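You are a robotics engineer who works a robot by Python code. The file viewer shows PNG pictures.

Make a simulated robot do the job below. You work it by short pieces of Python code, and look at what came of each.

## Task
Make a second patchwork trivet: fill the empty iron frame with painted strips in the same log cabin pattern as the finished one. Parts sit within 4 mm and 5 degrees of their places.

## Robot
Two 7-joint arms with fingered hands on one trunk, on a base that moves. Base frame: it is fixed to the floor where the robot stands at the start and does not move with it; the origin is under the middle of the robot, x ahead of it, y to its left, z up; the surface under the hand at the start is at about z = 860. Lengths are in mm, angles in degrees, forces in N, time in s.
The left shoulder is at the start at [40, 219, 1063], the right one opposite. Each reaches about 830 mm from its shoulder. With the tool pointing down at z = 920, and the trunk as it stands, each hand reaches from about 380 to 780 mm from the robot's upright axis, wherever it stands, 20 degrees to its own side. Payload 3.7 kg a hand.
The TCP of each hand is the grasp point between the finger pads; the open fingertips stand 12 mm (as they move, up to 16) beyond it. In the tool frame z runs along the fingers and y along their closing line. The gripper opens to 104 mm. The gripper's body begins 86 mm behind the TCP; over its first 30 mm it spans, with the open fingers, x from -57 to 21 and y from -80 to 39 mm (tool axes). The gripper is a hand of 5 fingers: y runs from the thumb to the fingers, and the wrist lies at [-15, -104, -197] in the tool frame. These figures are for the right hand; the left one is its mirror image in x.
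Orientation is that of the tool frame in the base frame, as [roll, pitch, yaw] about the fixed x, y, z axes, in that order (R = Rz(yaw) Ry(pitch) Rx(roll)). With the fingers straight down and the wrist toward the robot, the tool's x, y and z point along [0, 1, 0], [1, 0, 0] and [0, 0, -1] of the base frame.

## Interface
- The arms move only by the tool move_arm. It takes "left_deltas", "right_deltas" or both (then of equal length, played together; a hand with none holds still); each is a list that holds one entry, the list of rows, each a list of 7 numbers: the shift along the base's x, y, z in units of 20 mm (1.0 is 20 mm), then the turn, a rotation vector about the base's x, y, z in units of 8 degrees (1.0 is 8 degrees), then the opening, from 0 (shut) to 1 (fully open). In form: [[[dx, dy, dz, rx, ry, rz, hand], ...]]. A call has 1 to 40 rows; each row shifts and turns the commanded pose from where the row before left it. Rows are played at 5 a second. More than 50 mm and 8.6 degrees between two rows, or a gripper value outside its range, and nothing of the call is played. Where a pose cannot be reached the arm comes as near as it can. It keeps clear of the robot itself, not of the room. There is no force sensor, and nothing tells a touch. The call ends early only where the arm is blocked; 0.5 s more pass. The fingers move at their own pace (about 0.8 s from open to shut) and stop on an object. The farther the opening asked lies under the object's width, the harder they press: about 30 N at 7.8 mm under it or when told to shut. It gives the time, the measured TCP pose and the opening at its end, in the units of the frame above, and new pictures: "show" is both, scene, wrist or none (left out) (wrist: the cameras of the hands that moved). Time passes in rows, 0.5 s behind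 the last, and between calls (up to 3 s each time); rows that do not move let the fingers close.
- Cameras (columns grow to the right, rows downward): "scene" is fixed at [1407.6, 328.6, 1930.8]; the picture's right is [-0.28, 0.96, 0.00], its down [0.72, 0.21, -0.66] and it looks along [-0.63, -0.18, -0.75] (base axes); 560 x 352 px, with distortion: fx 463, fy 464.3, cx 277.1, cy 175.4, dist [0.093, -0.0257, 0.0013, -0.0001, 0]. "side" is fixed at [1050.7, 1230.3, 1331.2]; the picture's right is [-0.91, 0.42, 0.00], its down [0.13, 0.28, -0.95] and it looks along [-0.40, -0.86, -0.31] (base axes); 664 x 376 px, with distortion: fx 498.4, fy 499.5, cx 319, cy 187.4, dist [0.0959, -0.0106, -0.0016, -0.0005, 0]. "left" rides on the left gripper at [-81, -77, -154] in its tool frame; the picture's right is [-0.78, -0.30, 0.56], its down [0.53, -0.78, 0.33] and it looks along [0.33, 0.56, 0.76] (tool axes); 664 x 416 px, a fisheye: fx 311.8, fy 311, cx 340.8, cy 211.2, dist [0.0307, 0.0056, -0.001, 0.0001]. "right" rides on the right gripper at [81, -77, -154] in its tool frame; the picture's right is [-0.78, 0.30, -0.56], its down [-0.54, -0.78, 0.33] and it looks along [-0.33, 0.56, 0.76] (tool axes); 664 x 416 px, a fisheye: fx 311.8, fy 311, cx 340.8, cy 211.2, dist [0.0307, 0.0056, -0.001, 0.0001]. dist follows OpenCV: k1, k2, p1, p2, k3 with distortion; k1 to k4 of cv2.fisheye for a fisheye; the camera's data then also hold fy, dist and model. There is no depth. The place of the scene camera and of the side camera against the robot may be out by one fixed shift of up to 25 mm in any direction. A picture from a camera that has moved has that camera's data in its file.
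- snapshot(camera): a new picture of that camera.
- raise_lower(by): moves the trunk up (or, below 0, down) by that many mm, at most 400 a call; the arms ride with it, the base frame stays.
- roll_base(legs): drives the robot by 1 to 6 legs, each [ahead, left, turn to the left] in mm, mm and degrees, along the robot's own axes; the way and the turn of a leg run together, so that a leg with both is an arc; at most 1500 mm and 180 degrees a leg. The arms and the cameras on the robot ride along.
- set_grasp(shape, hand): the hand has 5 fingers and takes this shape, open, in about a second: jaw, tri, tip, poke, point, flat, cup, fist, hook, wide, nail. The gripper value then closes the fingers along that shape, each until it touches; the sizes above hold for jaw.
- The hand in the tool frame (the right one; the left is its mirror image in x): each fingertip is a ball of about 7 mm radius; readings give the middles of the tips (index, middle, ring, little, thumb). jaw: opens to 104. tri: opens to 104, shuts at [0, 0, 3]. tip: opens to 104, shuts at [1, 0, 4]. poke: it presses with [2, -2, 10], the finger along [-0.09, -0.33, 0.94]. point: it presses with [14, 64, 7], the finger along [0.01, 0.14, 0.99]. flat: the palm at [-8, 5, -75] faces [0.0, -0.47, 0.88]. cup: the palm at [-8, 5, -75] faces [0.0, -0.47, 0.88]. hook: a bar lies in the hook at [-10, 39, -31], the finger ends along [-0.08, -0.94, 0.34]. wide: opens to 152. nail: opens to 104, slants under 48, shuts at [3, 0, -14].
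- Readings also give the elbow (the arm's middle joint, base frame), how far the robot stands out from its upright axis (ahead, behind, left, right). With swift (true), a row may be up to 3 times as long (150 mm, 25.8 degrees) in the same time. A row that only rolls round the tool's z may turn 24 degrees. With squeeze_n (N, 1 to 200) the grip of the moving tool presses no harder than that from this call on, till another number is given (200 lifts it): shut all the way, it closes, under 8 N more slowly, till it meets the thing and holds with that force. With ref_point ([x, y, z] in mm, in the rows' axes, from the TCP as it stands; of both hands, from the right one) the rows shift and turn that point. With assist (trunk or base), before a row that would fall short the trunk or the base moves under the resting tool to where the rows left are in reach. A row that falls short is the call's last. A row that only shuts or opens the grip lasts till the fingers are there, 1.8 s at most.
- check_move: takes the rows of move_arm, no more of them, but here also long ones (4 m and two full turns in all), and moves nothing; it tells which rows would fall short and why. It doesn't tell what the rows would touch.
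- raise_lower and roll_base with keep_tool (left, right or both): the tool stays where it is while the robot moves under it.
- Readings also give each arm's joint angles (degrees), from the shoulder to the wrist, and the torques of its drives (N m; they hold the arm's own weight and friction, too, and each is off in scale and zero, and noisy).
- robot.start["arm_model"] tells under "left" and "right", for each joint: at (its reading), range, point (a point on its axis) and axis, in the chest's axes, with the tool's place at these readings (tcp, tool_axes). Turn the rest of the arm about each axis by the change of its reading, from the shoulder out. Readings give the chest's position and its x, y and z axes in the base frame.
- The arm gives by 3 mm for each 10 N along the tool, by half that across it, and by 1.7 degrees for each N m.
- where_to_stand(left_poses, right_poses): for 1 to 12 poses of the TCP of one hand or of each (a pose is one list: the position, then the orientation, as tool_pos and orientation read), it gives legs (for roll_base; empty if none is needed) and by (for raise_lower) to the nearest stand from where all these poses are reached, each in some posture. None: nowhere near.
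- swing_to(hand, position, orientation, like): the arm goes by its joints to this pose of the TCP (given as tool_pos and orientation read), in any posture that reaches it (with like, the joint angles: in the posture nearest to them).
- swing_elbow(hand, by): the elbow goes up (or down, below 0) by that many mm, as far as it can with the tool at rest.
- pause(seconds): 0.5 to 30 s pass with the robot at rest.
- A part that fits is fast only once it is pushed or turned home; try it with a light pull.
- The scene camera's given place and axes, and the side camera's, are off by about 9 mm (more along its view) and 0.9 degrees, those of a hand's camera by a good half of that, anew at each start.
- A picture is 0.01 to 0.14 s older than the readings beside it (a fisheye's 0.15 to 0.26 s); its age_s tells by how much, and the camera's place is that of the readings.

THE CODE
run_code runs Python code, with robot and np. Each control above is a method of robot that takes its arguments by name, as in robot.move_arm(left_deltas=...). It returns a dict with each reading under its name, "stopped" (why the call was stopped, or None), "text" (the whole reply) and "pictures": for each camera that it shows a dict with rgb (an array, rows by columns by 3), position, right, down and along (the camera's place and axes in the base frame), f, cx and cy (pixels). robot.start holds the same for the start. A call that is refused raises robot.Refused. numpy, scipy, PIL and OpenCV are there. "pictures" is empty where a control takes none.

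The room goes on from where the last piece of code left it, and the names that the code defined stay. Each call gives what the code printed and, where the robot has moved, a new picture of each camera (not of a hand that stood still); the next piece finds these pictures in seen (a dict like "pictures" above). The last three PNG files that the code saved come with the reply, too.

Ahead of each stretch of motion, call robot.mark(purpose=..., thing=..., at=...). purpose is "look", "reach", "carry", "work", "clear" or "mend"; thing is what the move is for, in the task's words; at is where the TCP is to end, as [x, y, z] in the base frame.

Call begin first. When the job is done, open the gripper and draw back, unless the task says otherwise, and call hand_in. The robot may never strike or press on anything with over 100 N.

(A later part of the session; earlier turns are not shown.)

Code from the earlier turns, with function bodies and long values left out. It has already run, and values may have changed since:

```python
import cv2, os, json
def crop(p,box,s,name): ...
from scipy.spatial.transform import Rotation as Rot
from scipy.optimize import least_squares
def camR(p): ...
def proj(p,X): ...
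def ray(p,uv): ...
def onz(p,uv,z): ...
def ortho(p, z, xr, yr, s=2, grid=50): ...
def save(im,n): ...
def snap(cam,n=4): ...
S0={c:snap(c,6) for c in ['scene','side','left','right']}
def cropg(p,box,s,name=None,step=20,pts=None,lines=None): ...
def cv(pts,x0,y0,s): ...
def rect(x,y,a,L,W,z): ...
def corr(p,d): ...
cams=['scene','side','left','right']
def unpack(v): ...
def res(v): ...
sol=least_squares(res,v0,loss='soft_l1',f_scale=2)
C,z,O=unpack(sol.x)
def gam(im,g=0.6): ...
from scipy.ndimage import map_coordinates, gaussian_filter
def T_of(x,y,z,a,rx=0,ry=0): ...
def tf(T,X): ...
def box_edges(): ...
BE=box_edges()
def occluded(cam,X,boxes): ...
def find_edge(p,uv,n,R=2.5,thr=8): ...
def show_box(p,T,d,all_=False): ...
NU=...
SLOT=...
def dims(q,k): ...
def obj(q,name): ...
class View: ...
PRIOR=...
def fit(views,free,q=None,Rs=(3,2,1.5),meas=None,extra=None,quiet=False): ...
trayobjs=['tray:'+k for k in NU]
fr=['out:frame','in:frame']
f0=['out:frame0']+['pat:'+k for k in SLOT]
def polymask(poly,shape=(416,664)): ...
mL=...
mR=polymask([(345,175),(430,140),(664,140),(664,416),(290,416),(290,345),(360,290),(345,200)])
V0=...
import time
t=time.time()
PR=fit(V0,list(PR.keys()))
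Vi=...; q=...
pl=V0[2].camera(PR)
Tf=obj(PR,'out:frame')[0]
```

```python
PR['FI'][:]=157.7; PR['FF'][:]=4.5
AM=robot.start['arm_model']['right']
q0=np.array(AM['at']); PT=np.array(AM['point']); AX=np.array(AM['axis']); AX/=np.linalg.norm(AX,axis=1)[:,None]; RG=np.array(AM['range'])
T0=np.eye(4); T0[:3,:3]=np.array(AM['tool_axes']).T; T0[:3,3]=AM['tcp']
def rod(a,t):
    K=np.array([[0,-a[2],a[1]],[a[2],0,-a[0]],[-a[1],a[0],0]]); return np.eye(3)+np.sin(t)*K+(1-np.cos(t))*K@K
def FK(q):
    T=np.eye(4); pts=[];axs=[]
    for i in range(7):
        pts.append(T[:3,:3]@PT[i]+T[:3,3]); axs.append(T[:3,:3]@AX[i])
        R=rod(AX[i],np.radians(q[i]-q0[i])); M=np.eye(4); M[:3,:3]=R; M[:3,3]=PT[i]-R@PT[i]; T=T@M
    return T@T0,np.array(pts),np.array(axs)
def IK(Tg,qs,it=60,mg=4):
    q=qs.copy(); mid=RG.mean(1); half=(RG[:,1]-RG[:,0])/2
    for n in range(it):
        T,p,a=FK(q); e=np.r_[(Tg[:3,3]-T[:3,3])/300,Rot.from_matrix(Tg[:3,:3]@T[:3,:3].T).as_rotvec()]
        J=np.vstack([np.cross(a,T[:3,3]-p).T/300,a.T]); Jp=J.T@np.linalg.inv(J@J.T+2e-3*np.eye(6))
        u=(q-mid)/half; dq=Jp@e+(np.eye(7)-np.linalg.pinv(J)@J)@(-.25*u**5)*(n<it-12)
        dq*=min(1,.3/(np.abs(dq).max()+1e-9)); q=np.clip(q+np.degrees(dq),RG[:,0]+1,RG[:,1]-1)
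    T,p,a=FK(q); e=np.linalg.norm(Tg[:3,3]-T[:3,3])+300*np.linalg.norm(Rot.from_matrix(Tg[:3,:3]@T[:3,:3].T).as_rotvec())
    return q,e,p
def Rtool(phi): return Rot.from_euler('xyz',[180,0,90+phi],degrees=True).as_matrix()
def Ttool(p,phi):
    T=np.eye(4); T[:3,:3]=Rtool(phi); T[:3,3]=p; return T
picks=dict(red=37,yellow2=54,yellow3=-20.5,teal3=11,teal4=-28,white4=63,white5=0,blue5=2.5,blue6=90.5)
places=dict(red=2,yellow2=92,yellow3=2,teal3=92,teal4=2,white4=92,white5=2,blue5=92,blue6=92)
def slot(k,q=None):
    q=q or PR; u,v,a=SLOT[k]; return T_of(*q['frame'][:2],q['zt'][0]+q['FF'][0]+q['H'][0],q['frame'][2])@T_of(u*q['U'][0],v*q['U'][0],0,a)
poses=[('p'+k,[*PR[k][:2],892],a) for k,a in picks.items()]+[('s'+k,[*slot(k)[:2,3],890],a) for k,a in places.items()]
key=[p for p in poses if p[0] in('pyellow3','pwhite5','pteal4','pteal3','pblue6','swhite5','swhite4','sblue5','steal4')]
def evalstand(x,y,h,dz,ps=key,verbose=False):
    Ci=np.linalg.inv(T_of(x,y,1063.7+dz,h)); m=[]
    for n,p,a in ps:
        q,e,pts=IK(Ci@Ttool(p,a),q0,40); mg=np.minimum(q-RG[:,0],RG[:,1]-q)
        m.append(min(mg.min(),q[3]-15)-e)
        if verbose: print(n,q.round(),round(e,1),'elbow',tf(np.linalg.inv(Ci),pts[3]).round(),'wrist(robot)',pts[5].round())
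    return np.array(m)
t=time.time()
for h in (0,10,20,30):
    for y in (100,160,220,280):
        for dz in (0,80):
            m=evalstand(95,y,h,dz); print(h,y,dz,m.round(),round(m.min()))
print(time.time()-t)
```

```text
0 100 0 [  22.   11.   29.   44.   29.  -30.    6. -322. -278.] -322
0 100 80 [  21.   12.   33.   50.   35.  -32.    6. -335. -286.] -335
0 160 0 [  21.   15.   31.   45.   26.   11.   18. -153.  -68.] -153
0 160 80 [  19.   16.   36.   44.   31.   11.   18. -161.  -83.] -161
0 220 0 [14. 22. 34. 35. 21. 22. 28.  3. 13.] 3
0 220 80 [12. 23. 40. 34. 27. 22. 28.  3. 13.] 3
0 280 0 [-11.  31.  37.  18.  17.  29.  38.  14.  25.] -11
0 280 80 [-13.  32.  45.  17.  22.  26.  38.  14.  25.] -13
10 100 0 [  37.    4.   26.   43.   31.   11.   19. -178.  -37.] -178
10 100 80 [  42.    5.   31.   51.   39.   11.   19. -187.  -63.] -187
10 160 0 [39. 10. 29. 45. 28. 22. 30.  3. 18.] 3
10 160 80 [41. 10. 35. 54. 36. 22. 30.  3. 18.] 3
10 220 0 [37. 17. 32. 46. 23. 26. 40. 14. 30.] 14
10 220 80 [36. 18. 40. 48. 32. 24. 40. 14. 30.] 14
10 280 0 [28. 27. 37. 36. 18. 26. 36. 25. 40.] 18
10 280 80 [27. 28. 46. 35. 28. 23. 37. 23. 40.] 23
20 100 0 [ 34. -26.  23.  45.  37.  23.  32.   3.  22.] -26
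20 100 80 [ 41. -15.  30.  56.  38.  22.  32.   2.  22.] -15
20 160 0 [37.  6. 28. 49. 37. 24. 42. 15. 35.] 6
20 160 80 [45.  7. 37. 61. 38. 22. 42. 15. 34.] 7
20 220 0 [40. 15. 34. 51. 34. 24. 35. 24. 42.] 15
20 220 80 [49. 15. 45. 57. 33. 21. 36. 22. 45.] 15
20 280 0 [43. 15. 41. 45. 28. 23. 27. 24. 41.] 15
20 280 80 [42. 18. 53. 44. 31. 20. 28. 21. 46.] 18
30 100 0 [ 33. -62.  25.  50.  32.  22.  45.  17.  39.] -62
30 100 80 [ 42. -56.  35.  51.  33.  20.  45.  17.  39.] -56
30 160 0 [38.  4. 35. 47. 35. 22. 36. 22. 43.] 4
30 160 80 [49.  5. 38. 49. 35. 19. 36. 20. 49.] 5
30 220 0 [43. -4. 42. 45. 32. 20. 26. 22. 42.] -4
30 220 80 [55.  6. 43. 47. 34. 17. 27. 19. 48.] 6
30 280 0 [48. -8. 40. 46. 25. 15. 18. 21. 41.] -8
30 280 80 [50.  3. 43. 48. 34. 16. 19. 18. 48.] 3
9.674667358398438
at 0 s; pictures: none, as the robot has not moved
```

```python
for dz in (0,70):
    print('dz',dz); print(evalstand(70,268,16,dz,poses,True).round())
cs=V0[0].camera(PR)
print('floor line behind',onz(cs,[(145,107),(250,128),(350,143),(440,163),(550,190)],0))
print('table edge',onz(cs,[(158,116),(300,141),(430,163),(555,184)],868))
r=robot.where_to_stand(right_poses=[[*p,180,0,90+a] for n,p,a in key]); print(r['text'])
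```

```text
dz 0
pred [ 66.  63. -47.  76.  83. -71. -15.] 0.0 elbow [ 387. -156. 1010.] wrist(robot) [ 470. -483.   25.]
pyellow2 [ 50.  88. -43.  72. 117. -75. -57.] 0.0 elbow [ 284. -228. 1057.] wrist(robot) [ 342. -637.   25.]
pyellow3 [ 78.  50. -52.  42.  49. -69.  23.] 0.0 elbow [ 437.  -99. 1031.] wrist(robot) [ 525. -542.   25.]
pteal3 [ 70. 121. -75. 117.  97. -47.   2.] 0.0 elbow [ 113. -240. 1118.] wrist(robot) [ 191. -537.   25.]
pteal4 [ 67.  73. -54.  82.  53. -78.  50.] 0.0 elbow [ 352. -189. 1030.] wrist(robot) [ 432. -508.   25.]
pwhite4 [ 48.  94. -46. 104. 117. -62. -42.] 0.0 elbow [ 257. -237. 1080.] wrist(robot) [ 332. -503.   25.]
pwhite5 [ 68.  66. -43.  50.  70. -68.  -7.] 0.0 elbow [ 377. -169. 1025.] wrist(robot) [ 430. -633.   25.]
pblue5 [ 65. 114. -70. 103.  96. -47.   5.] 0.0 elbow [ 156. -245. 1117.] wrist(robot) [ 226. -586.   25.]
pblue6 [ 49.  85. -39.  77. 121. -93. -80.] 0.0 elbow [ 295. -223. 1047.] wrist(robot) [ 363. -601.   25.]
sred [100.  19. -97. 105.  62. -90. 100.] 0.0 elbow [ 482.   67. 1115.] wrist(robot) [390. -18.  23.]
syellow2 [ 75.  31. -65. 101.  87. -72. -11.] 0.0 elbow [471.  -1. 997.] wrist(robot) [ 447. -124.   23.]
syellow3 [101.  12. -98. 100.  64. -90. 103.] 0.0 elbow [ 478.  108. 1122.] wrist(robot) [387.  22.  23.]
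steal3 [ 77.  24. -63.  80.  89. -74. -26.] 0.0 elbow [ 479.   38. 1003.] wrist(robot) [ 524. -131.   23.]
steal4 [100.  27. -97. 111.  61. -90.  99.] 0.0 elbow [ 480.   28. 1111.] wrist(robot) [380. -56.  23.]
swhite4 [ 74.  32. -66. 107.  85. -72.  -6.] 0.0 elbow [470.  -6. 997.] wrist(robot) [ 422. -118.   23.]
swhite5 [101.   8. -98.  95.  64. -90. 102.] 0.0 elbow [ 474.  133. 1120.] wrist(robot) [393.  47.  23.]
sblue5 [ 77.  22. -63.  72.  90. -75. -31.] 0.0 elbow [ 480.   52. 1007.] wrist(robot) [ 549. -137.   23.]
sblue6 [ 72.  39. -61.  98.  92. -75. -22.] 0.0 elbow [457. -45. 995.] wrist(robot) [ 468. -196.   23.]
[44. 40. 27. 26. 37. 40. 35. 33. 22. 25. 43. 25. 41. 25. 37. 25. 40. 40.]
dz 70
pred [ 56.  62. -46.  75.  82. -62. -17.] 0.0 elbow [ 378. -157. 1054.] wrist(robot) [ 470. -483.  -45.]
pyellow2 [ 45.  88. -51.  72. 123. -64. -64.] 0.0 elbow [ 284. -228. 1121.] wrist(robot) [ 342. -637.  -45.]
pyellow3 [ 70.  50. -51.  41.  49. -61.  25.] 0.0 elbow [ 431.  -99. 1071.] wrist(robot) [ 525. -542.  -45.]
pteal3 [ 54. 119. -79. 117.  93. -27.   5.] 0.0 elbow [ 141. -237. 1217.] wrist(robot) [ 191. -537.  -45.]
pteal4 [ 56.  72. -53.  81.  50. -69.  54.] 0.0 elbow [ 346. -190. 1080.] wrist(robot) [ 432. -508.  -45.]
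pwhite4 [ 42.  94. -53. 103. 117. -51. -48.] 0.0 elbow [ 262. -235. 1144.] wrist(robot) [ 332. -503.  -45.]
pwhite5 [ 59.  66. -44.  49.  74. -58.  -8.] 0.0 elbow [ 370. -170. 1072.] wrist(robot) [ 430. -633.  -45.]
pblue5 [ 53. 112. -76. 102.  95. -31.   7.] 0.0 elbow [ 176. -243. 1197.] wrist(robot) [ 226. -586.  -45.]
pblue6 [ 42.  85. -45.  77. 124. -83. -87.] 0.0 elbow [ 292. -224. 1110.] wrist(robot) [ 363. -601.  -45.]
sred [ 86.  20. -94. 104.  49. -92. 100.] 0.0 elbow [ 485.   68. 1112.] wrist(robot) [390. -18. -47.]
syellow2 [ 65.  31. -66. 101.  80. -68. -14.] 0.0 elbow [ 458.   -5. 1024.] wrist(robot) [ 447. -124.  -47.]
syellow3 [ 88.  12. -96.  99.  51. -92. 103.] 0.0 elbow [ 483.  108. 1119.] wrist(robot) [387.  22. -47.]
steal3 [ 68.  24. -64.  79.  85. -70. -29.] 0.0 elbow [ 468.   36. 1032.] wrist(robot) [ 524. -131.  -47.]
steal4 [ 85.  27. -93. 111.  47. -92.  99.] 0.0 elbow [ 482.   28. 1107.] wrist(robot) [380. -56. -47.]
swhite4 [ 65.  32. -67. 106.  77. -68.  -9.] 0.0 elbow [ 455.  -10. 1022.] wrist(robot) [ 422. -118.  -47.]
swhite5 [ 88.   8. -96.  94.  51. -92. 102.] 0.0 elbow [ 479.  133. 1117.] wrist(robot) [393.  47. -47.]
sblue5 [ 70.  22. -62.  72.  86. -71. -35.] 0.0 elbow [ 471.   50. 1037.] wrist(robot) [ 549. -137.  -47.]
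sblue6 [ 63.  39. -61.  98.  86. -70. -26.] 0.0 elbow [ 444.  -47. 1026.] wrist(robot) [ 468. -196.  -47.]
[53. 41. 26. 27. 46. 41. 34. 35. 32. 23. 43. 23. 45. 23. 38. 23. 44. 45.]
floor line behind [[ -480.84 -1019.01     0.  ]
 [ -478.97  -341.01    -0.  ]
 [ -514.27   254.03    -0.  ]
 [ -492.19   755.8      0.  ]
 [ -448.21  1300.17     0.  ]]
table edge [[ 399.55 -343.36  868.  ]
 [ 385.49  140.33  868.  ]
 [ 372.09  542.3   868.  ]
 [ 361.28  885.29  868.  ]]
legs: [[75.0, 75.0, 0.0], [0.0, 0.0, 60.0]]
by: 0.0
at 0 s; pictures: scene, side
```

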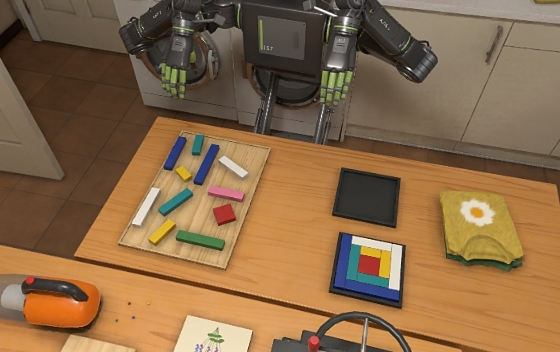

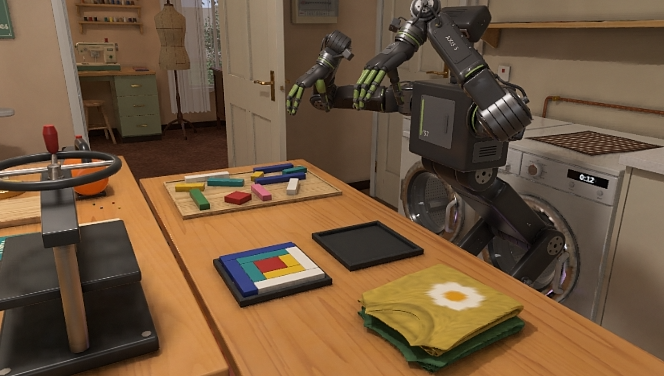

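```python
robot.mark(purpose='reach',thing='red centre square',at=[542,198,1057])
r=robot.roll_base(legs=[[106,256,16]]); print(r['text']); last=r
S1={c:snap(c,4) for c in ['scene','side','left','right']}
```

```text
clock: 2.0
left_tool_pos: [431.3, 599.4, 1140.7]
left_orientation: [-179.9, 0.0, 105.7]
left_finger_gap: 103.4
left_shape: jaw
left_fingertips: [[-5.3, 58.1, 2.7], [10.3, 59.4, 3.9], [28.4, 59.3, 0.8], [42.9, 56.6, -18.5], [0.0, -58.9, 1.8]]
left_joint angles: [103.7, 45.6, -50.4, 105.4, 79.3, -115.2, 51.7]
left_joint torques: [11.69, -0.27, 4.25, -1.33, -0.6, 0.54, -0.01]
left_elbow: [203.9, 756.5, 1129.3]
right_tool_pos: [540.5, 197.0, 1056.0]
right_orientation: [-179.9, 0.0, 105.8]
right_finger_gap: 103.8
right_shape: jaw
right_fingertips: [[5.7, 57.7, 3.3], [-10.6, 59.0, 4.0], [-29.0, 59.2, 0.2], [-43.4, 56.5, -18.9], [0.5, -58.5, 2.1]]
right_joint angles: [87.2, 44.2, -44.5, 118.6, 71.3, -115.2, 58.9]
right_joint torques: [9.35, -1.55, 4.54, -0.99, -0.56, 0.4, -0.05]
right_elbow: [452.0, -69.0, 1063.6]
trunk travel left (down, up): [-300.0, 171.0]
robot x, y, heading: [67.4, 269.2, 15.8]
stands out: [515.0, 399.0, 512.0, 508.0]
chest position: [70.7, 266.2, 1063.2]
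chest axes: [[0.9622, 0.2725, -0.0004], [-0.2725, 0.9621, 0.0011], [0.0007, -0.001, 1.0]]
scene noise 1.095597693373306 [1407.6  328.6 1930.8] [-0.63 -0.18 -0.75]
side noise 1.0828519291260754 [1050.7 1230.3 1331.2] [-0.4  -0.86 -0.31]
left noise 1.6477464835961129 [ 377.9  501.8 1294.4] [ 0.45  0.47 -0.76]
right noise 8.362768827097293 [ 444.1  253.6 1210.8] [ 0.63 -0.17 -0.76]
at 2 s; pictures: scene, right, left, side
```

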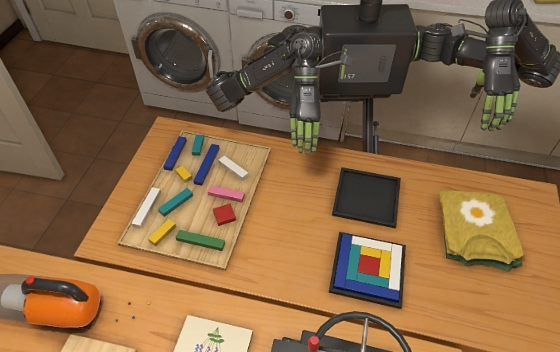

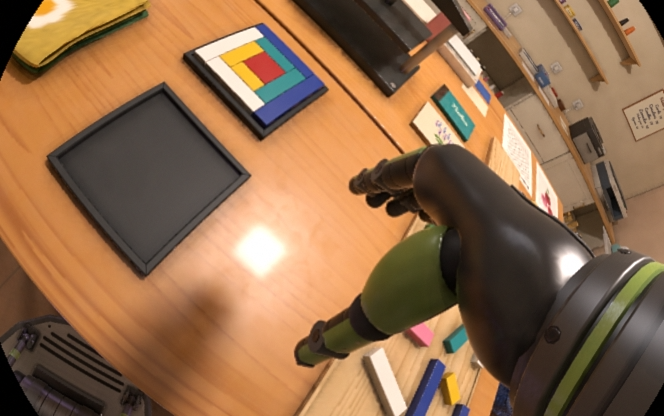

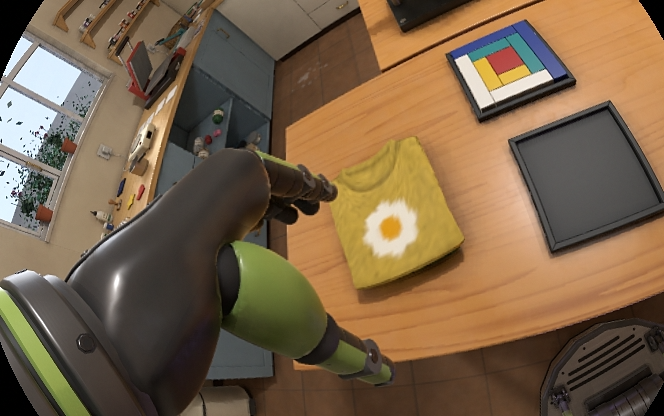

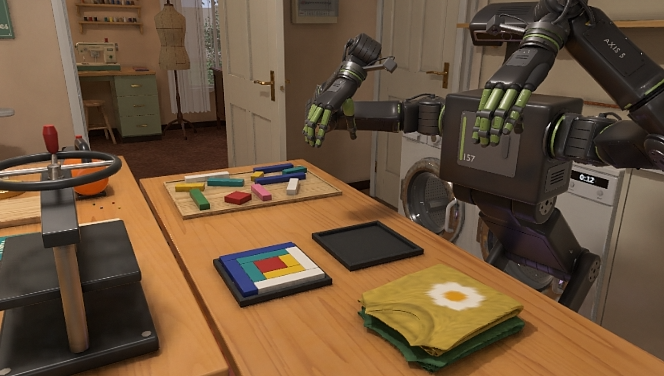

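```python
for c in ['right','left']: S1[c]=snap(c,4)
LOG=[robot.start,last]
r=robot.set_grasp(shape='tri',hand='right'); last=r; LOG.append(r)
print({k:v for k,v in r.items() if k.startswith('right') or k=='clock'})
S2=snap('right',3)
def Tread(r,h='right'):
    T=np.eye(4); T[:3,:3]=Rot.from_euler('xyz',r[h+'_orientation'],degrees=True).as_matrix(); T[:3,3]=r[h+'_tool_pos']; return T
def Tcam(p):
    T=np.eye(4); T[:3,:3]=camR(p).T; T[:3,3]=p['position']; return T
MOUNT=[np.linalg.inv(Tread(a))@Tcam(b) for a,b in[(robot.start,S0['right']),(LOG[1],S1['right']),(r,S2)]]
for M in MOUNT: print(M[:3,3],M[:3,:3].T.ravel())
mR2=polymask([(345,175),(430,140),(470,140),(664,260),(664,416),(505,416),(470,350),(450,315),(400,325),(310,372),(290,360),(290,345),(360,290),(345,200)])
V1=[View('right',S1['right'],fr+f0+['tray:white4','tray:blue6','tray:yellow2','tray:teal4','tray:pink'],mR2),View('left',S1['left'],fr+f0,mL)]
V1[0].draw(PR,(30,10,340,290),4,'a.png'); V1[1].draw(PR,(430,10,664,270),4,'b.png')
```

```text
right noise 1.352323098268437 [ 444.1  253.6 1210.8] [ 0.63 -0.17 -0.76]
left noise 1.6860692552312873 [ 377.9  501.8 1294.4] [ 0.45  0.47 -0.76]
{'clock': 2.9, 'right_tool_pos': [541.6, 198.4, 1055.4], 'right_orientation': [-179.9, 0.0, 105.8], 'right_finger_gap': 102.3, 'right_shape': 'tri', 'right_fingertips': [[8.2, 58.1, 3.2], [-9.2, 58.7, 4.0], [-25.5, -6.9, -50.1], [-37.2, -8.7, -56.3], [0.2, -59.8, 1.6]], 'right_joint angles': [87.2, 44.2, -44.5, 118.6, 71.3, -115.2, 58.9], 'right_joint torques': [9.91, -0.5, 4.76, -0.87, -0.53, 0.33, -0.12], 'right_elbow': [452.4, -71.3, 1062.1]}
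right noise 1.1432757126142192 [ 444.9  254.8 1209.2] [ 0.63 -0.17 -0.76]
[  83.4   -76.84 -152.71] [-0.77  0.3  -0.56 -0.54 -0.78  0.33 -0.34  0.56  0.76]
[  80.71  -77.62 -154.66] [-0.78  0.3  -0.56 -0.54 -0.78  0.33 -0.33  0.56  0.76]
[  80.6   -77.96 -153.66] [-0.77  0.3  -0.56 -0.54 -0.78  0.33 -0.33  0.56  0.76]
at 3 s; pictures: scene, side, a.png, b.png
```

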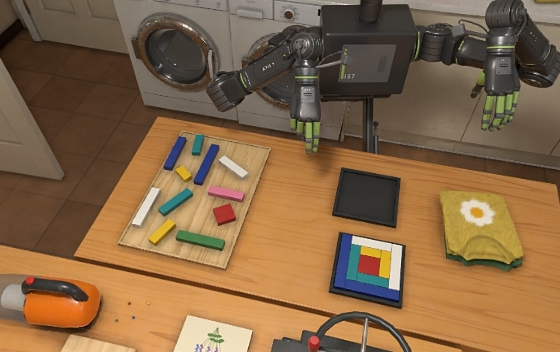

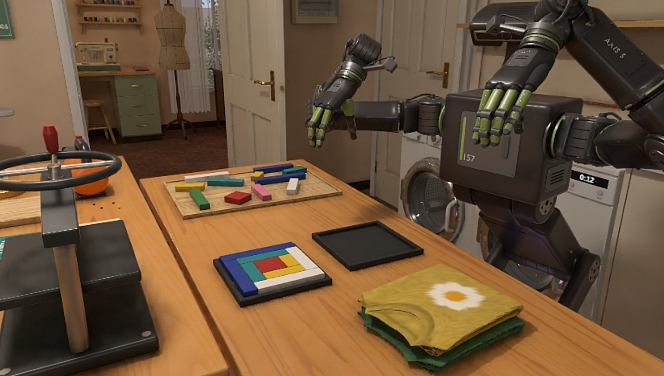

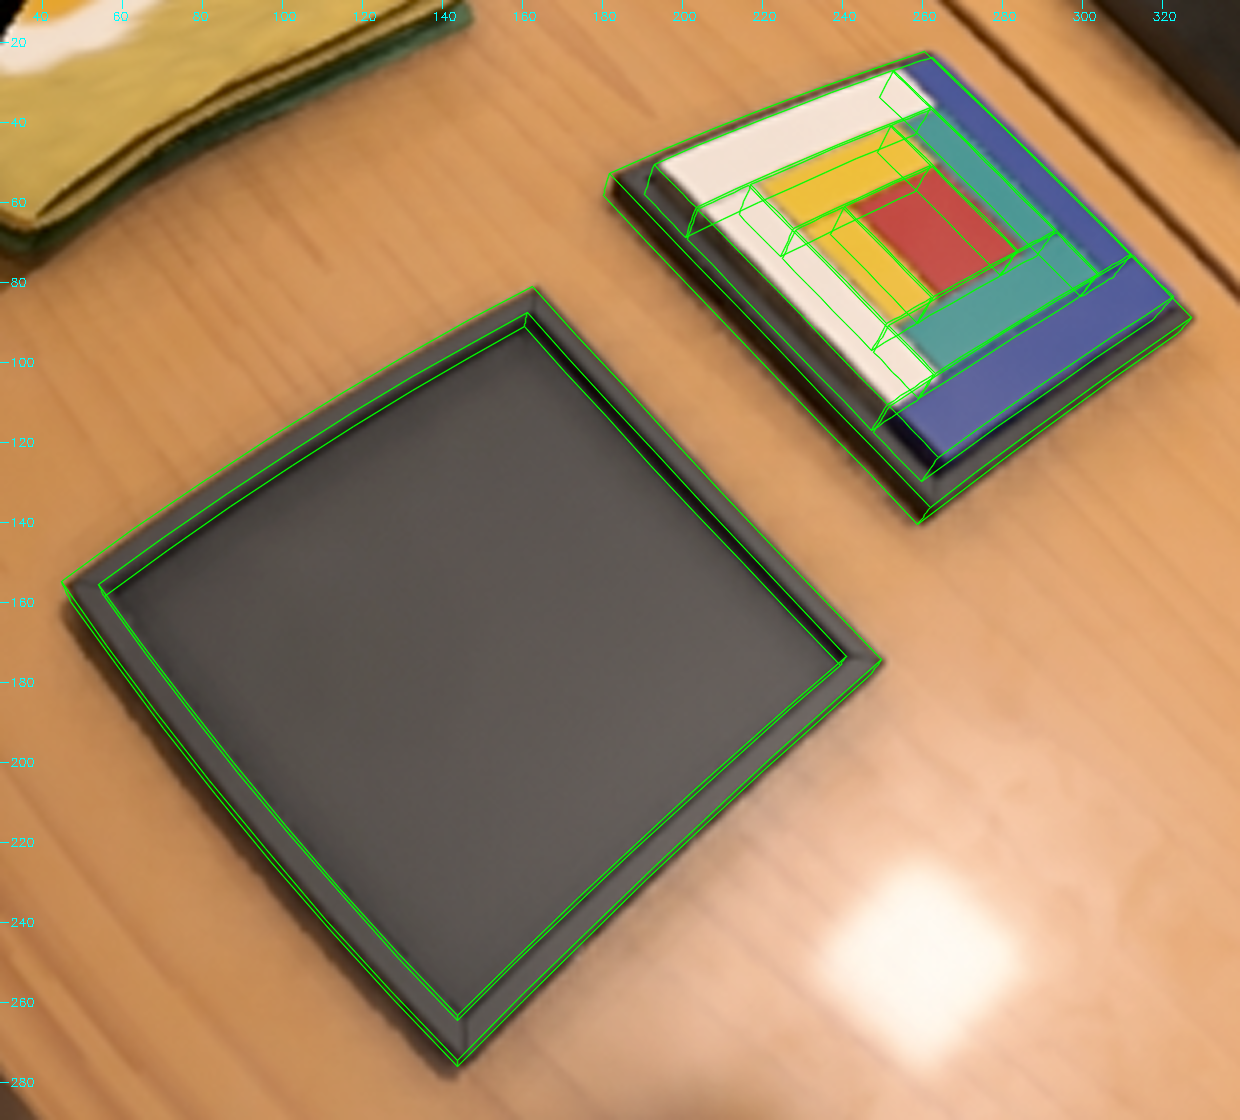

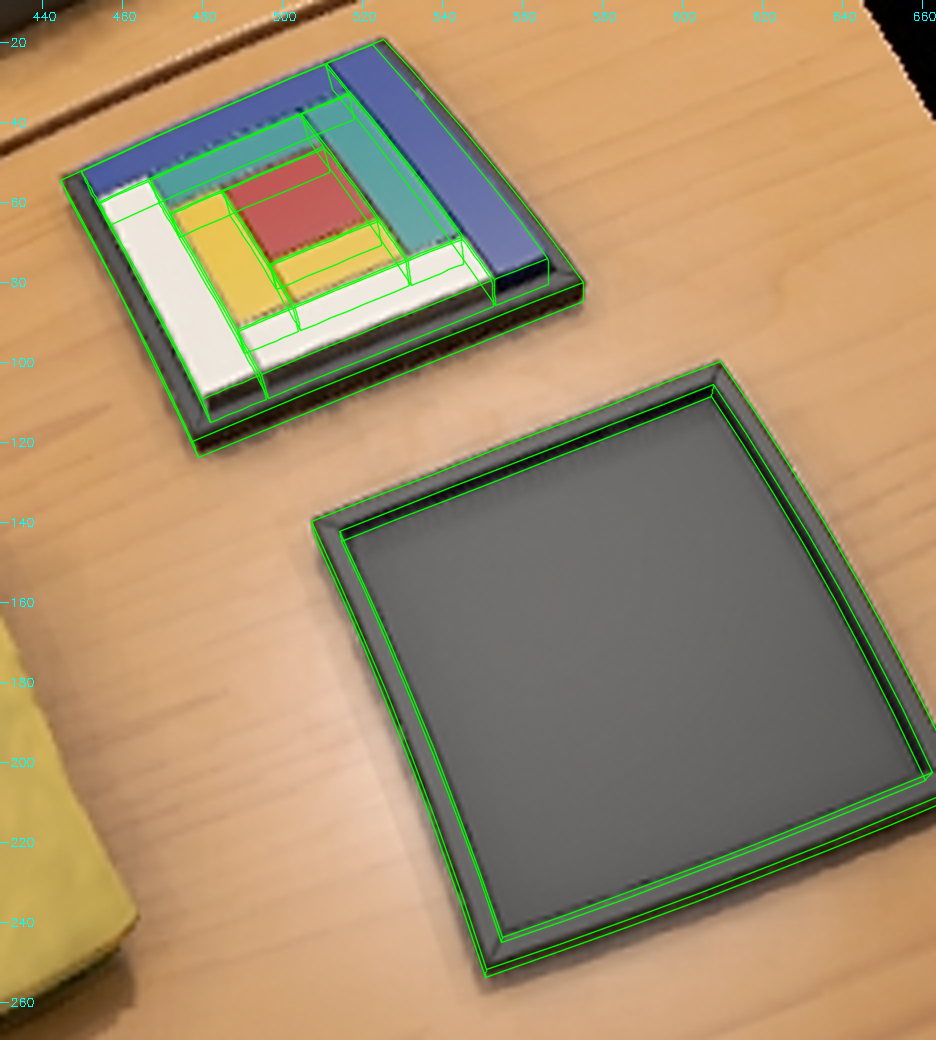

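```python
def shift(a,b,box):
    x0,y0,x1,y1=box; A=a['fl'][y0:y1,x0:x1].mean(2).astype(np.float32); B=b['fl'][y0:y1,x0:x1].mean(2).astype(np.float32)
    w=np.eye(2,3,dtype=np.float32); cv2.findTransformECC(A,B,w,cv2.MOTION_TRANSLATION); return w[:,2]
print('image shift S1->S2',shift(S1['right'],S2,(180,10,340,145)),shift(S1['right'],S2,(40,130,160,280)))
print('predicted',proj(S2,[[780,412,890],[480,370,880]])-proj(S1['right'],[[780,412,890],[480,370,880]]))
_meas=View.measure
def measure2(s,q,R=2.5,sp=3):
    allo=list(s.objs); occ=list(s.occ); inn=[o for o in allo if o.startswith('in:')]
    s.objs=[o for o in allo if o not in inn]; _meas(s,q,R,sp); ob=s.obs
    if inn and (s.cam in('left','right')):
        s.occ=occ+s.objs; s.objs=inn; _meas(s,q,min(R,1.25),sp); ob.update(s.obs)
    s.objs=allo; s.occ=occ; s.obs=ob
View.measure=measure2
nv=0
def addx(V,sp=.7,sa=.07):
    global nv
    nv+=1; k='v%d'%nv; V.extra=k; PR[k]=np.zeros(6); PRIOR[k]=(np.zeros(6),np.r_[[sp]*3,[sa]*3]); return k
xs=[addx(V) for V in V0[2:]+V1]
PR['FF'][:]=5.5
base=[k for k in PR]
t=time.time(); PR=fit(V0+V1,base,Rs=(2.5,1.5)); print(time.time()-t)
V1[0].draw(PR,(30,10,340,290),4,'a.png',pts=True)
```

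```text
image shift S1->S2 [-1.02 -0.74] [-0.98 -1.1 ]
predicted [[ 0.77 -0.42]
 [-0.1   0.23]]
cam_scene [15.29  5.2   4.9  -0.8   0.53  0.51] +- [4.22 3.28 4.5  0.08 0.12 0.1 ]
cam_side [-2.56  2.33 11.02 -0.19 -0.25 -0.23] +- [3.86 2.8  4.35 0.05 0.12 0.06]
cam_left [ 0.7  -3.64  6.23 -0.48 -0.09 -0.19] +- [2.28 2.28 2.35 0.09 0.09 0.11]
cam_right [ 1.29  2.15 -6.21 -0.82  0.02 -0.31] +- [2.33 2.26 2.45 0.09 0.08 0.1 ]
red [728.68   7.2   36.81] +- [2.93 2.68 0.4 ]
yellow2 [ 623.58 -156.4    54.31] +- [2.82 2.7  0.5 ]
yellow3 [ 826.22 -131.06  159.5 ] +- [3.21 2.95 0.33]
teal3 [ 501.45 -160.81   11.37] +- [2.62 2.56 0.28]
teal4 [ 723.97 -137.49  151.49] +- [3.   2.81 0.21]
white4 [561.87 -24.58  63.07] +- [2.63 2.49 0.22]
white5 [ 761.9  -206.93    0.45] +- [3.13 2.95 0.25]
blue5 [ 551.95 -213.68    2.5 ] +- [2.74 2.69 0.2 ]
blue6 [ 568.5  -105.42    0.61] +- [2.69 2.58 0.2 ]
pink [659.99 -12.06  90.51] +- [2.8  2.6  0.25]
green [822.82 -25.18  90.6 ] +- [3.14 2.85 0.28]
frame [553.22 374.59   1.66] +- [2.54 2.36 0.15]
frame0 [779.67 410.46   1.91] +- [2.98 2.68 0.13]
zt [869.18] +- [2.68]
tfl [7.57] +- [0.47]
H [15.92] +- [0.15]
U [25.58] +- [0.07]
g [0.91] +- [0.07]
FO [172.43] +- [0.51]
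FI [155.97] +- [0.61]
FH [12.48] +- [0.37]
FF [5.38] +- [0.34]
v1 [-0.59 -0.13  0.04  0.02 -0.04  0.  ] +- [0.63 0.61 0.6  0.06 0.06 0.06]
v2 [ 0.55  0.42 -0.24  0.06 -0.01  0.05] +- [0.61 0.61 0.58 0.06 0.06 0.05]
v3 [-0.49 -0.33 -0.01 -0.09  0.01 -0.07] +- [0.61 0.61 0.57 0.06 0.06 0.05]
v4 [ 0.62 -0.02  0.2  -0.04  0.04 -0.01] +- [0.63 0.61 0.6  0.06 0.06 0.06]
median px [('scene', 686, 0.13), ('side', 752, 0.14), ('left', 751, 0.13), ('right', 708, 0.16), ('right', 803, 0.21), ('left', 577, 0.26)]
47.35536193847656
at 3 s; pictures: a.png
```

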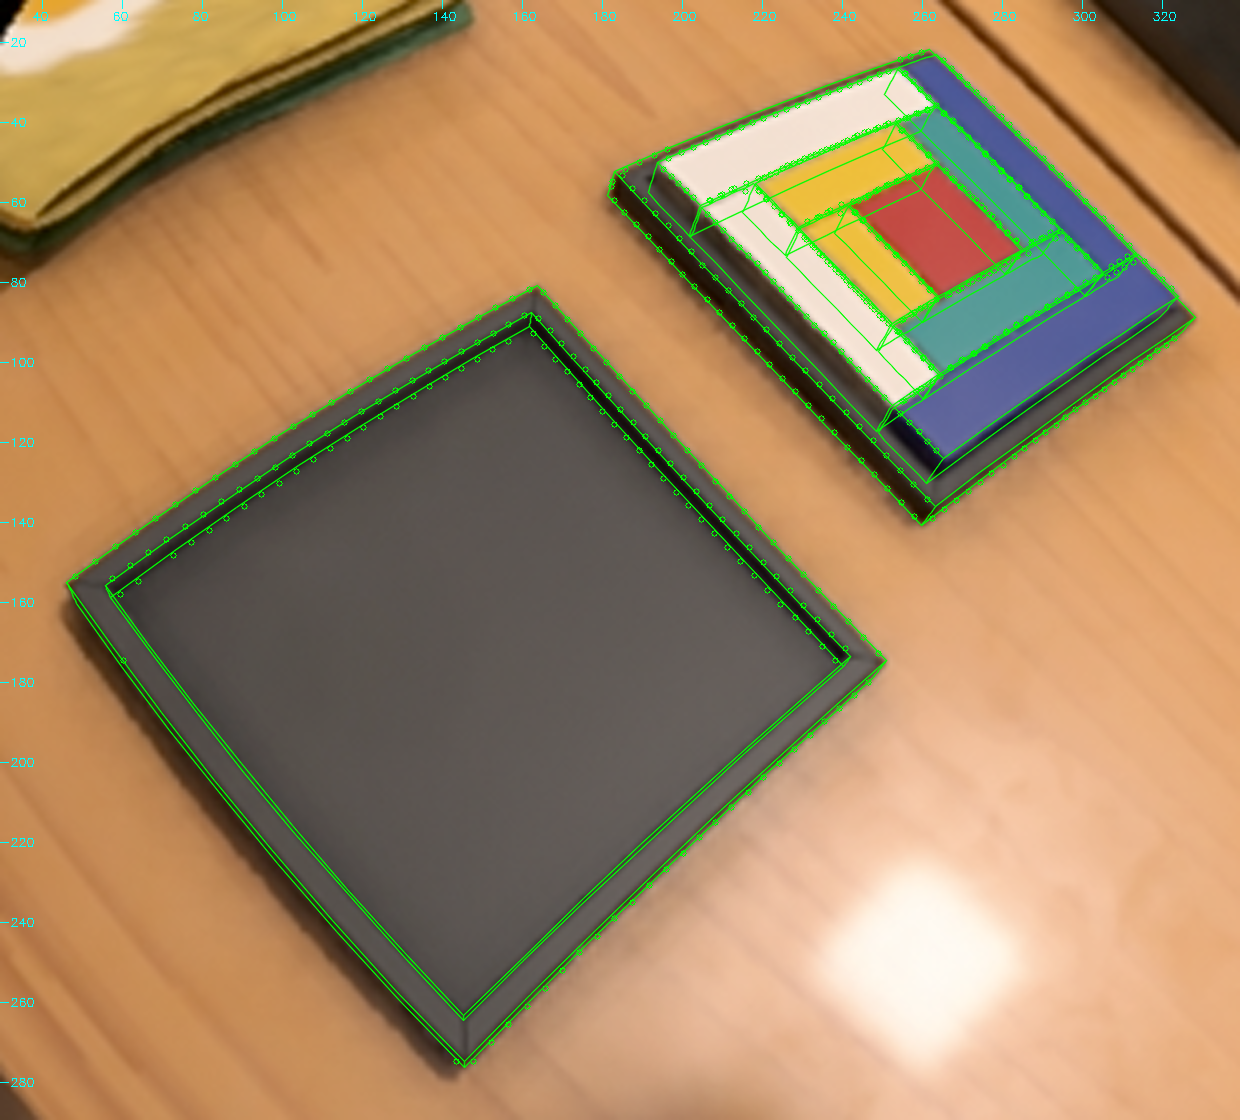

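```python
MN=np.eye(4); MN[:3,:3]=Rot.from_matrix([M[:3,:3] for M in MOUNT]).mean().as_matrix(); MN[:3,3]=[81,-77,-154]
def toolcam(p,q=None,nominal=False):
    pp=dict(p); pp['position']=MN[:3,3].copy(); pp['right'],pp['down'],pp['along']=MN[:3,:3].T
    return pp if nominal else corr(pp,(q or PR)['cam_right'])
def ball(p,c,r=7):
    c=np.array(c,float); v=c-p['position']; D=np.linalg.norm(v); v/=D; a=np.cross(v,[0,0,1.]); a/=np.linalg.norm(a); b=np.cross(v,a)
    t=np.linspace(0,2*np.pi,40)[:,None]; return proj(p,c+r*(a*np.cos(t)+b*np.sin(t)))
tips=np.array(last['right_fingertips'])
ims=[]
for nom in (False,True):
    pc=toolcam(S2,nominal=nom); pc['rgb']=gam(pc['rgb'],.6); L=[ball(pc,t) for t in tips[[0,1,4]]]
    ims.append(np.hstack([cropg(pc,(335,150,415,225),8,lines=L,step=10),cropg(pc,(280,305,360,380),8,lines=L,step=10)]))
save(np.vstack(ims),'a.png')
Tt=Tread(last); S2s=snap('side',3); S2c=snap('scene',3)
ps=corr(S2s,PR['cam_side']); pc=corr(S2c,PR['cam_scene']); 
print(proj(ps,tf(Tt,tips)),proj(pc,tf(Tt,tips)))
save(np.hstack([cropg(ps,(295,95,365,160),10,lines=[ball(ps,t) for t in tf(Tt,tips)],step=10),cropg(pc,(280,100,335,165),10,lines=[ball(pc,t) for t in tf(Tt,tips)],step=10)]),'b.png')
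```

```text
side noise 1.0815261001584378 [1050.7 1230.3 1331.2] [-0.4  -0.86 -0.31]
scene noise 1.0929760073795574 [1407.6  328.6 1930.8] [-0.63 -0.18 -0.75]
[[317.88 148.67]
 [312.76 147.63]
 [329.75 119.47]
 [327.06 116.04]
 [353.05 139.69]] [[315.01 153.37]
 [308.22 153.79]
 [301.75 120.63]
 [297.26 118.37]
 [309.6  121.17]]
at 3 s; pictures: a.png, b.png
```

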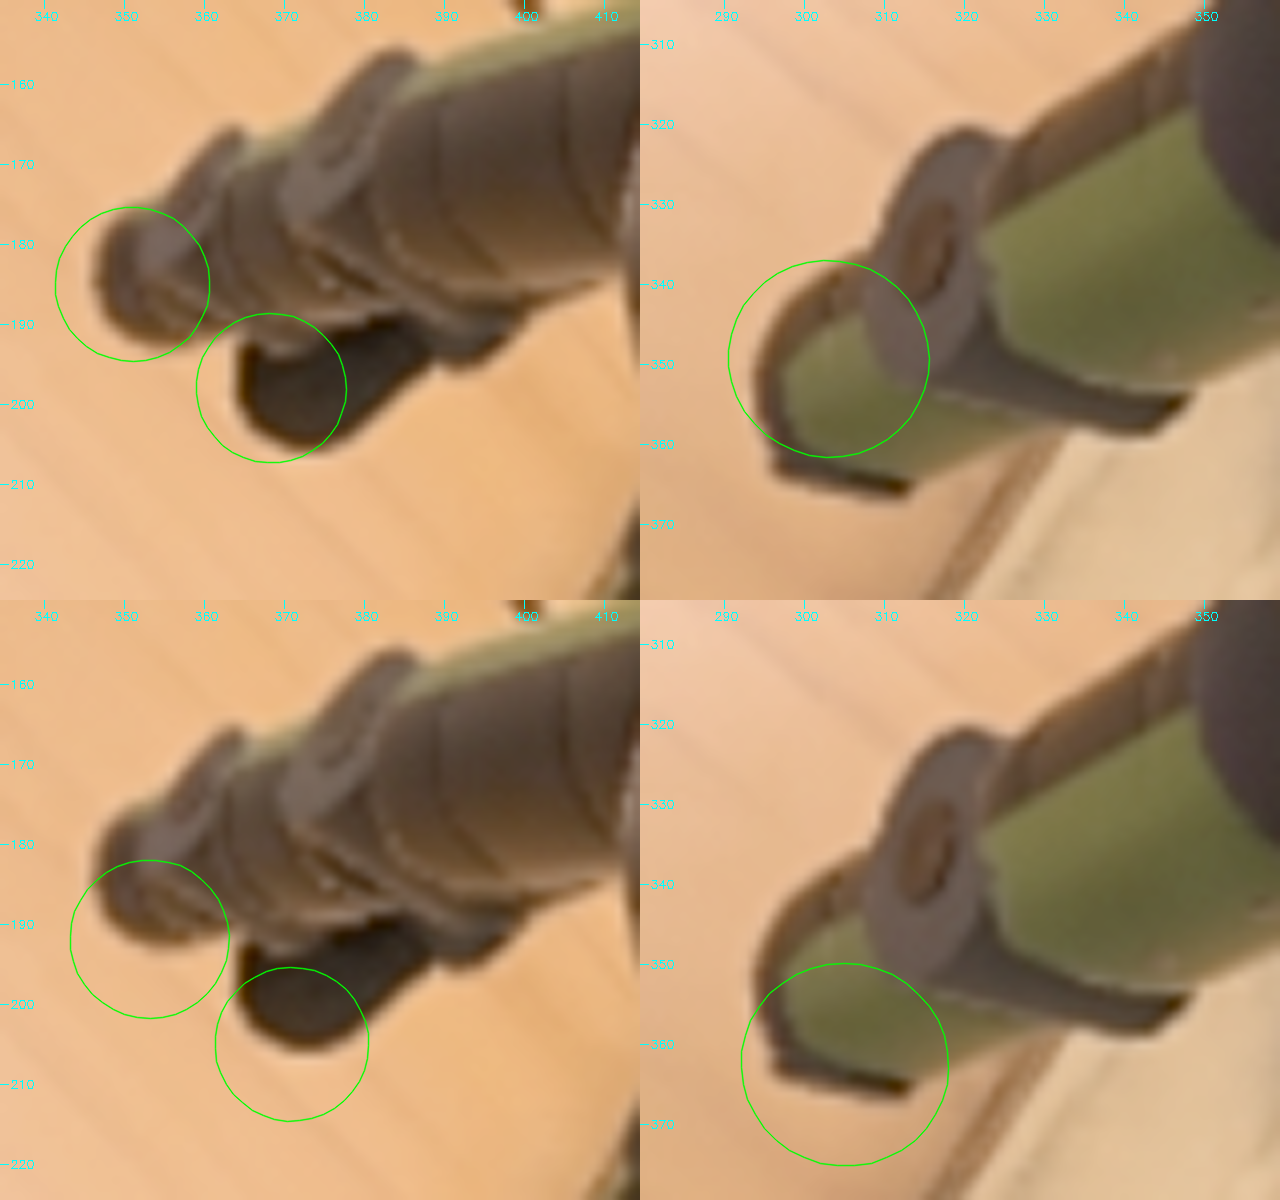

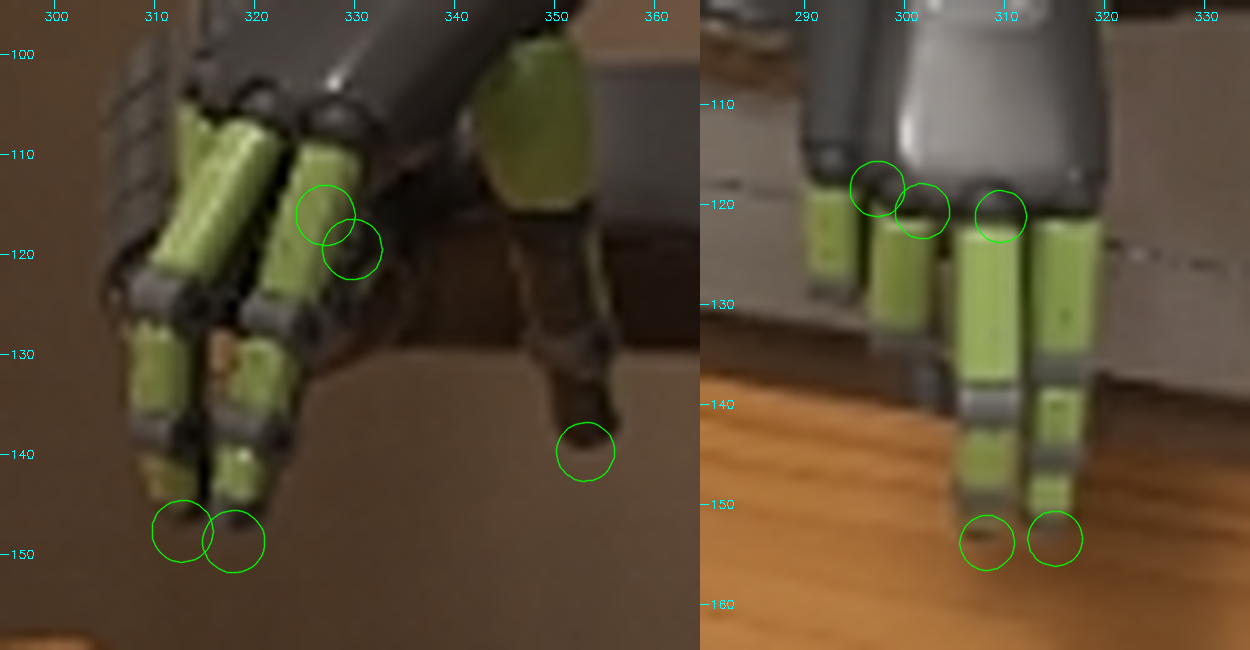

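```python
PRIOR['cam_right']=(np.zeros(6),np.r_[4,4,8,[.45]*3]); PRIOR['cam_left']=PRIOR['cam_right']
PRIOR['cam_scene']=(np.zeros(6),np.r_[15,15,20,[.7]*3]); PRIOR['cam_side']=PRIOR['cam_scene']
Tt2=Tread(last); tips2=tips.copy()
TIPOBS=[('side',S2s,tf(Tt2,tips2[[0,1,4]]),np.array([(318.2,144.5),(311.9,143.8),(353.0,136.5)]),.8),
        ('scene',S2c,tf(Tt2,tips2[[0,1]]),np.array([(314.8,151),(307.5,151.3)]),.8)]
HTIP=[(tips2[[0,1,4]],np.array([(354.8,184.5),(372.5,197.5),(306.5,349.5)]),1.3)]
def tipres(q):
    r=[((proj(corr(p,q['cam_'+c]),X)-uv)/s).ravel() for c,p,X,uv,s in TIPOBS]
    pc=toolcam(S2,q); r+=[((proj(pc,X)-uv)/s).ravel() for X,uv,s in HTIP]
    return np.concatenate(r)
t=time.time(); PR=fit(V0+V1,base,Rs=(1.5,),extra=tipres); print(time.time()-t); print(tipres(PR))
```

```text
cam_scene [17.61 10.66  6.02 -0.8   0.46  0.48] +- [2.64 1.89 2.75 0.08 0.11 0.08]
cam_side [-1.62  9.67  9.18 -0.17 -0.32 -0.24] +- [2.33 1.24 3.01 0.05 0.1  0.05]
cam_left [ 2.61 -1.68 11.63 -0.53 -0.08 -0.24] +- [1.21 0.92 0.98 0.08 0.09 0.1 ]
cam_right [-1.44  3.09 -1.88 -0.82 -0.02 -0.38] +- [0.51 0.57 0.91 0.08 0.08 0.09]
red [730.22   8.11  36.88] +- [0.91 0.81 0.39]
yellow2 [ 625.11 -156.06   54.38] +- [0.87 0.86 0.49]
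yellow3 [ 828.13 -130.43  159.54] +- [1.17 0.99 0.32]
teal3 [ 502.68 -160.65   11.45] +- [0.79 0.83 0.27]
teal4 [ 725.69 -136.97  151.53] +- [0.99 0.9  0.2 ]
white4 [563.1  -23.96  63.16] +- [0.72 0.72 0.21]
white5 [ 763.82 -206.52    0.63] +- [1.13 1.02 0.25]
blue5 [ 553.36 -213.63    2.6 ] +- [0.87 0.91 0.19]
blue6 [ 569.83 -105.01    0.68] +- [0.78 0.79 0.18]
pink [661.41 -11.28  90.57] +- [0.82 0.77 0.24]
green [824.59 -24.26  90.66] +- [1.07 0.92 0.27]
frame [554.01 376.21   1.71] +- [0.81 0.9  0.13]
frame0 [780.92 412.34   1.98] +- [1.06 1.06 0.11]
zt [862.23] +- [0.96]
tfl [7.77] +- [0.47]
H [15.98] +- [0.15]
U [25.65] +- [0.06]
g [0.91] +- [0.07]
FO [172.78] +- [0.41]
FI [155.89] +- [0.55]
FH [12.57] +- [0.36]
FF [5.37] +- [0.33]
v1 [-0.47 -0.19 -0.24  0.03 -0.02  0.  ] +- [0.62 0.6  0.6  0.06 0.06 0.06]
v2 [ 0.35  0.48  0.08  0.05 -0.01  0.06] +- [0.6  0.61 0.57 0.06 0.06 0.05]
v3 [-1.18 -0.5   0.37 -0.07 -0.01 -0.06] +- [0.55 0.58 0.56 0.06 0.06 0.05]
v4 [ 0.55  0.14  0.33 -0.04  0.02 -0.01] +- [0.63 0.61 0.6  0.06 0.06 0.06]
median px [('scene', 694, 0.13), ('side', 755, 0.14), ('left', 758, 0.13), ('right', 705, 0.16), ('right', 807, 0.23), ('left', 576, 0.26)]
23.705003023147583
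[-0.19  1.49  1.3   1.1   0.25  0.53 -0.08  0.34  0.56  0.47  0.45 -0.86  0.29 -0.64  0.53  1.44]
at 3 s; pictures: none, as the robot has not moved
```

```python
from scipy.interpolate import CubicSpline, PchipInterpolator
CMD=dict(p=np.array([541.0,197.7,1055.8]),phi=15.8,g=1.0); GMAX=104.
def path(wps,vmax=42,wmax=7.5,nmin=2):
    # wps: list of (x,y,z,phi,opening mm); smooth path from the commanded pose, eased at both ends
    W=np.array([[*CMD['p'],CMD['phi'],CMD['g']*GMAX]]+[list(w) for w in wps],float)
    d=np.maximum(np.linalg.norm(np.diff(W[:,:3],axis=0),axis=1)/vmax,np.abs(np.diff(W[:,3]))/wmax); d=np.maximum(d,1e-3)**.7
    s=np.r_[0,np.cumsum(d)]; f=PchipInterpolator(s,W); ss=np.linspace(0,s[-1],600); Q=f(ss)
    c=np.r_[0,np.cumsum(np.maximum(np.linalg.norm(np.diff(Q[:,:3],axis=0),axis=1)/vmax,np.abs(np.diff(Q[:,3]))/wmax)+1e-9)]
    for n in range(nmin,41):
        k=np.arange(n)+.5; v=np.minimum(1,np.minimum(k,n-k)/2.2)
        if c[-1]<=v.sum(): break
    u=np.cumsum(v)/v.sum()*c[-1]
    return f(np.interp(u,c,ss))
def rows_of(Q):
    prev=np.r_[CMD['p'],CMD['phi']]; R=[]
    for w in Q:
        d=np.array(w[:4])-prev; prev=np.array(w[:4],float); R.append([d[0]/20,d[1]/20,d[2]/20,0,0,d[3]/8,float(np.clip(w[4]/GMAX,0,1))])
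    return [[list(map(float,x)) for x in R]]
def brief(r):
    print('t',r['clock'],'stopped',r['stopped'],'| pos',r['right_tool_pos'],'cmd',CMD['p'].round(1),'| ori',r['right_orientation'],'cmd yaw',round(90+CMD['phi'],1),'| gap',r['right_finger_gap'],'cmd',round(CMD['g']*GMAX,1))
    print('  tips',r['right_fingertips'],'\n  q',r['right_joint angles'],'elbow',r['right_elbow'],'chest',r['chest position'])
ERR=[]
def play(Q,**kw):
    global last
    r=robot.move_arm(right_deltas=rows_of(Q),**kw); last=r; LOG.append(r)
    CMD.update(p=np.array(Q[-1][:3],float),phi=float(Q[-1][3]),g=float(np.clip(Q[-1][4]/GMAX,0,1)))
    ERR.append(np.r_[np.array(r['right_tool_pos'])-CMD['p'],(r['right_orientation'][2]-90-CMD['phi']+180)%360-180])
    brief(r)
    if r['stopped']: print(r['text'])
    return r
def check(Q):
    r=robot.check_move(right_deltas=rows_of(Q)); print(r['text'])
Q=path([(722,16,965,35,72),(730.2,8.1,925,36.9,70)]); print(Q); check(Q)
```

```text
[[ 547.53  191.12 1054.78   16.43  102.88]
 [ 567.09  171.43 1051.26   18.31   99.53]
 [ 595.62  142.69 1044.68   21.07   94.63]
 [ 623.9   114.22 1036.13   23.84   89.76]
 [ 651.76   86.2  1025.11   26.63   84.93]
 [ 678.85   58.99 1010.69   29.46   80.17]
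 [ 704.2    33.6   990.92   32.37   75.57]
 [ 723.54   14.52  960.83   35.31   71.64]
 [ 729.68    8.6   934.29   36.61   70.21]
 [ 730.2     8.1   925.     36.9    70.  ]]
every row is in reach
right fingertips at the last pose, as now bent (base frame): [[771.0, 49.0, 922.0], [782.0, 36.0, 921.0], [739.0, -17.0, 975.0], [744.0, -27.0, 981.0], [681.0, -28.0, 923.0]]
at 3 s; pictures: scene, side
```

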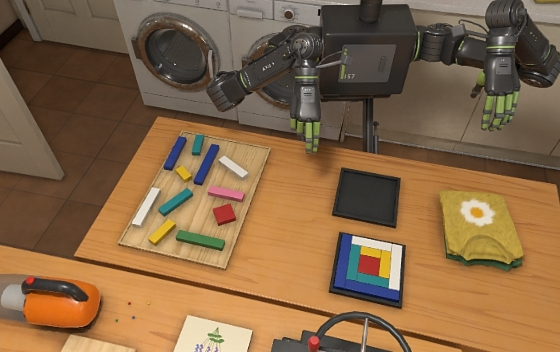

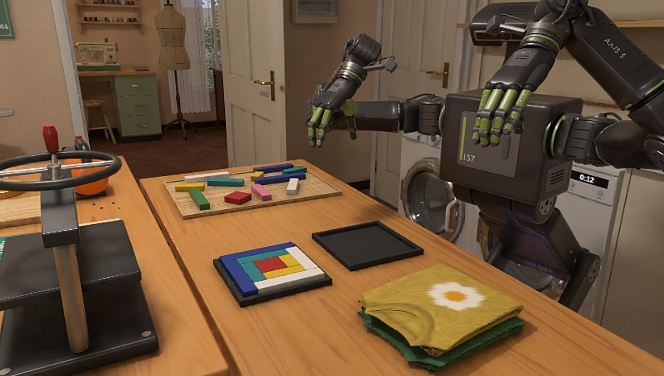

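```python
robot.mark(purpose='reach',thing='red centre square',at=[730,8,885])
r=play(Q)
def snap(cam,n=3):
    robot.snapshot(camera=cam); ims=[]
    for i in range(n):
        r=robot.snapshot(camera=cam); p=dict(r['pictures'][cam]); ims.append(np.asarray(p['rgb'],float))
    d=np.std(ims[0]-ims[-1])
    if d>2.5: print('unsteady',cam,d)
    p['rgb']=np.clip(np.mean(ims,0)+.5,0,255).astype(np.uint8); p['fl']=np.mean(ims,0); p['reading']=r
    return p
A=snap('right'); print(A['reading'].keys()); print(A['position'],(Tcam(A)@np.linalg.inv(MN))[:3,3])
```

```text
t 5.8 stopped None | pos [730.3, 5.7, 925.1] cmd [730.2   8.1 925. ] | ori [-179.8, 0.1, 127.0] cmd yaw 126.9 | gap 68.5 cmd 70.0
  tips [[9.3, 42.5, 4.1], [-9.1, 41.7, 3.3], [-24.4, -7.1, -54.7], [-36.6, -8.3, -62.2], [0.3, -42.9, 3.7]] 
  q [70.3, 61.9, -47.3, 74.6, 82.6, -75.6, -14.6] elbow [391.5, -149.3, 1024.5] chest [72.1, 267.2, 1062.9]
unsteady right 5.807045313155407
dict_keys(['stopped', 'text', 'taken', 'pictures'])
[ 619.9   25.5 1079.3] [729.47   6.38 924.92]
at 6 s; pictures: scene, right, side
```

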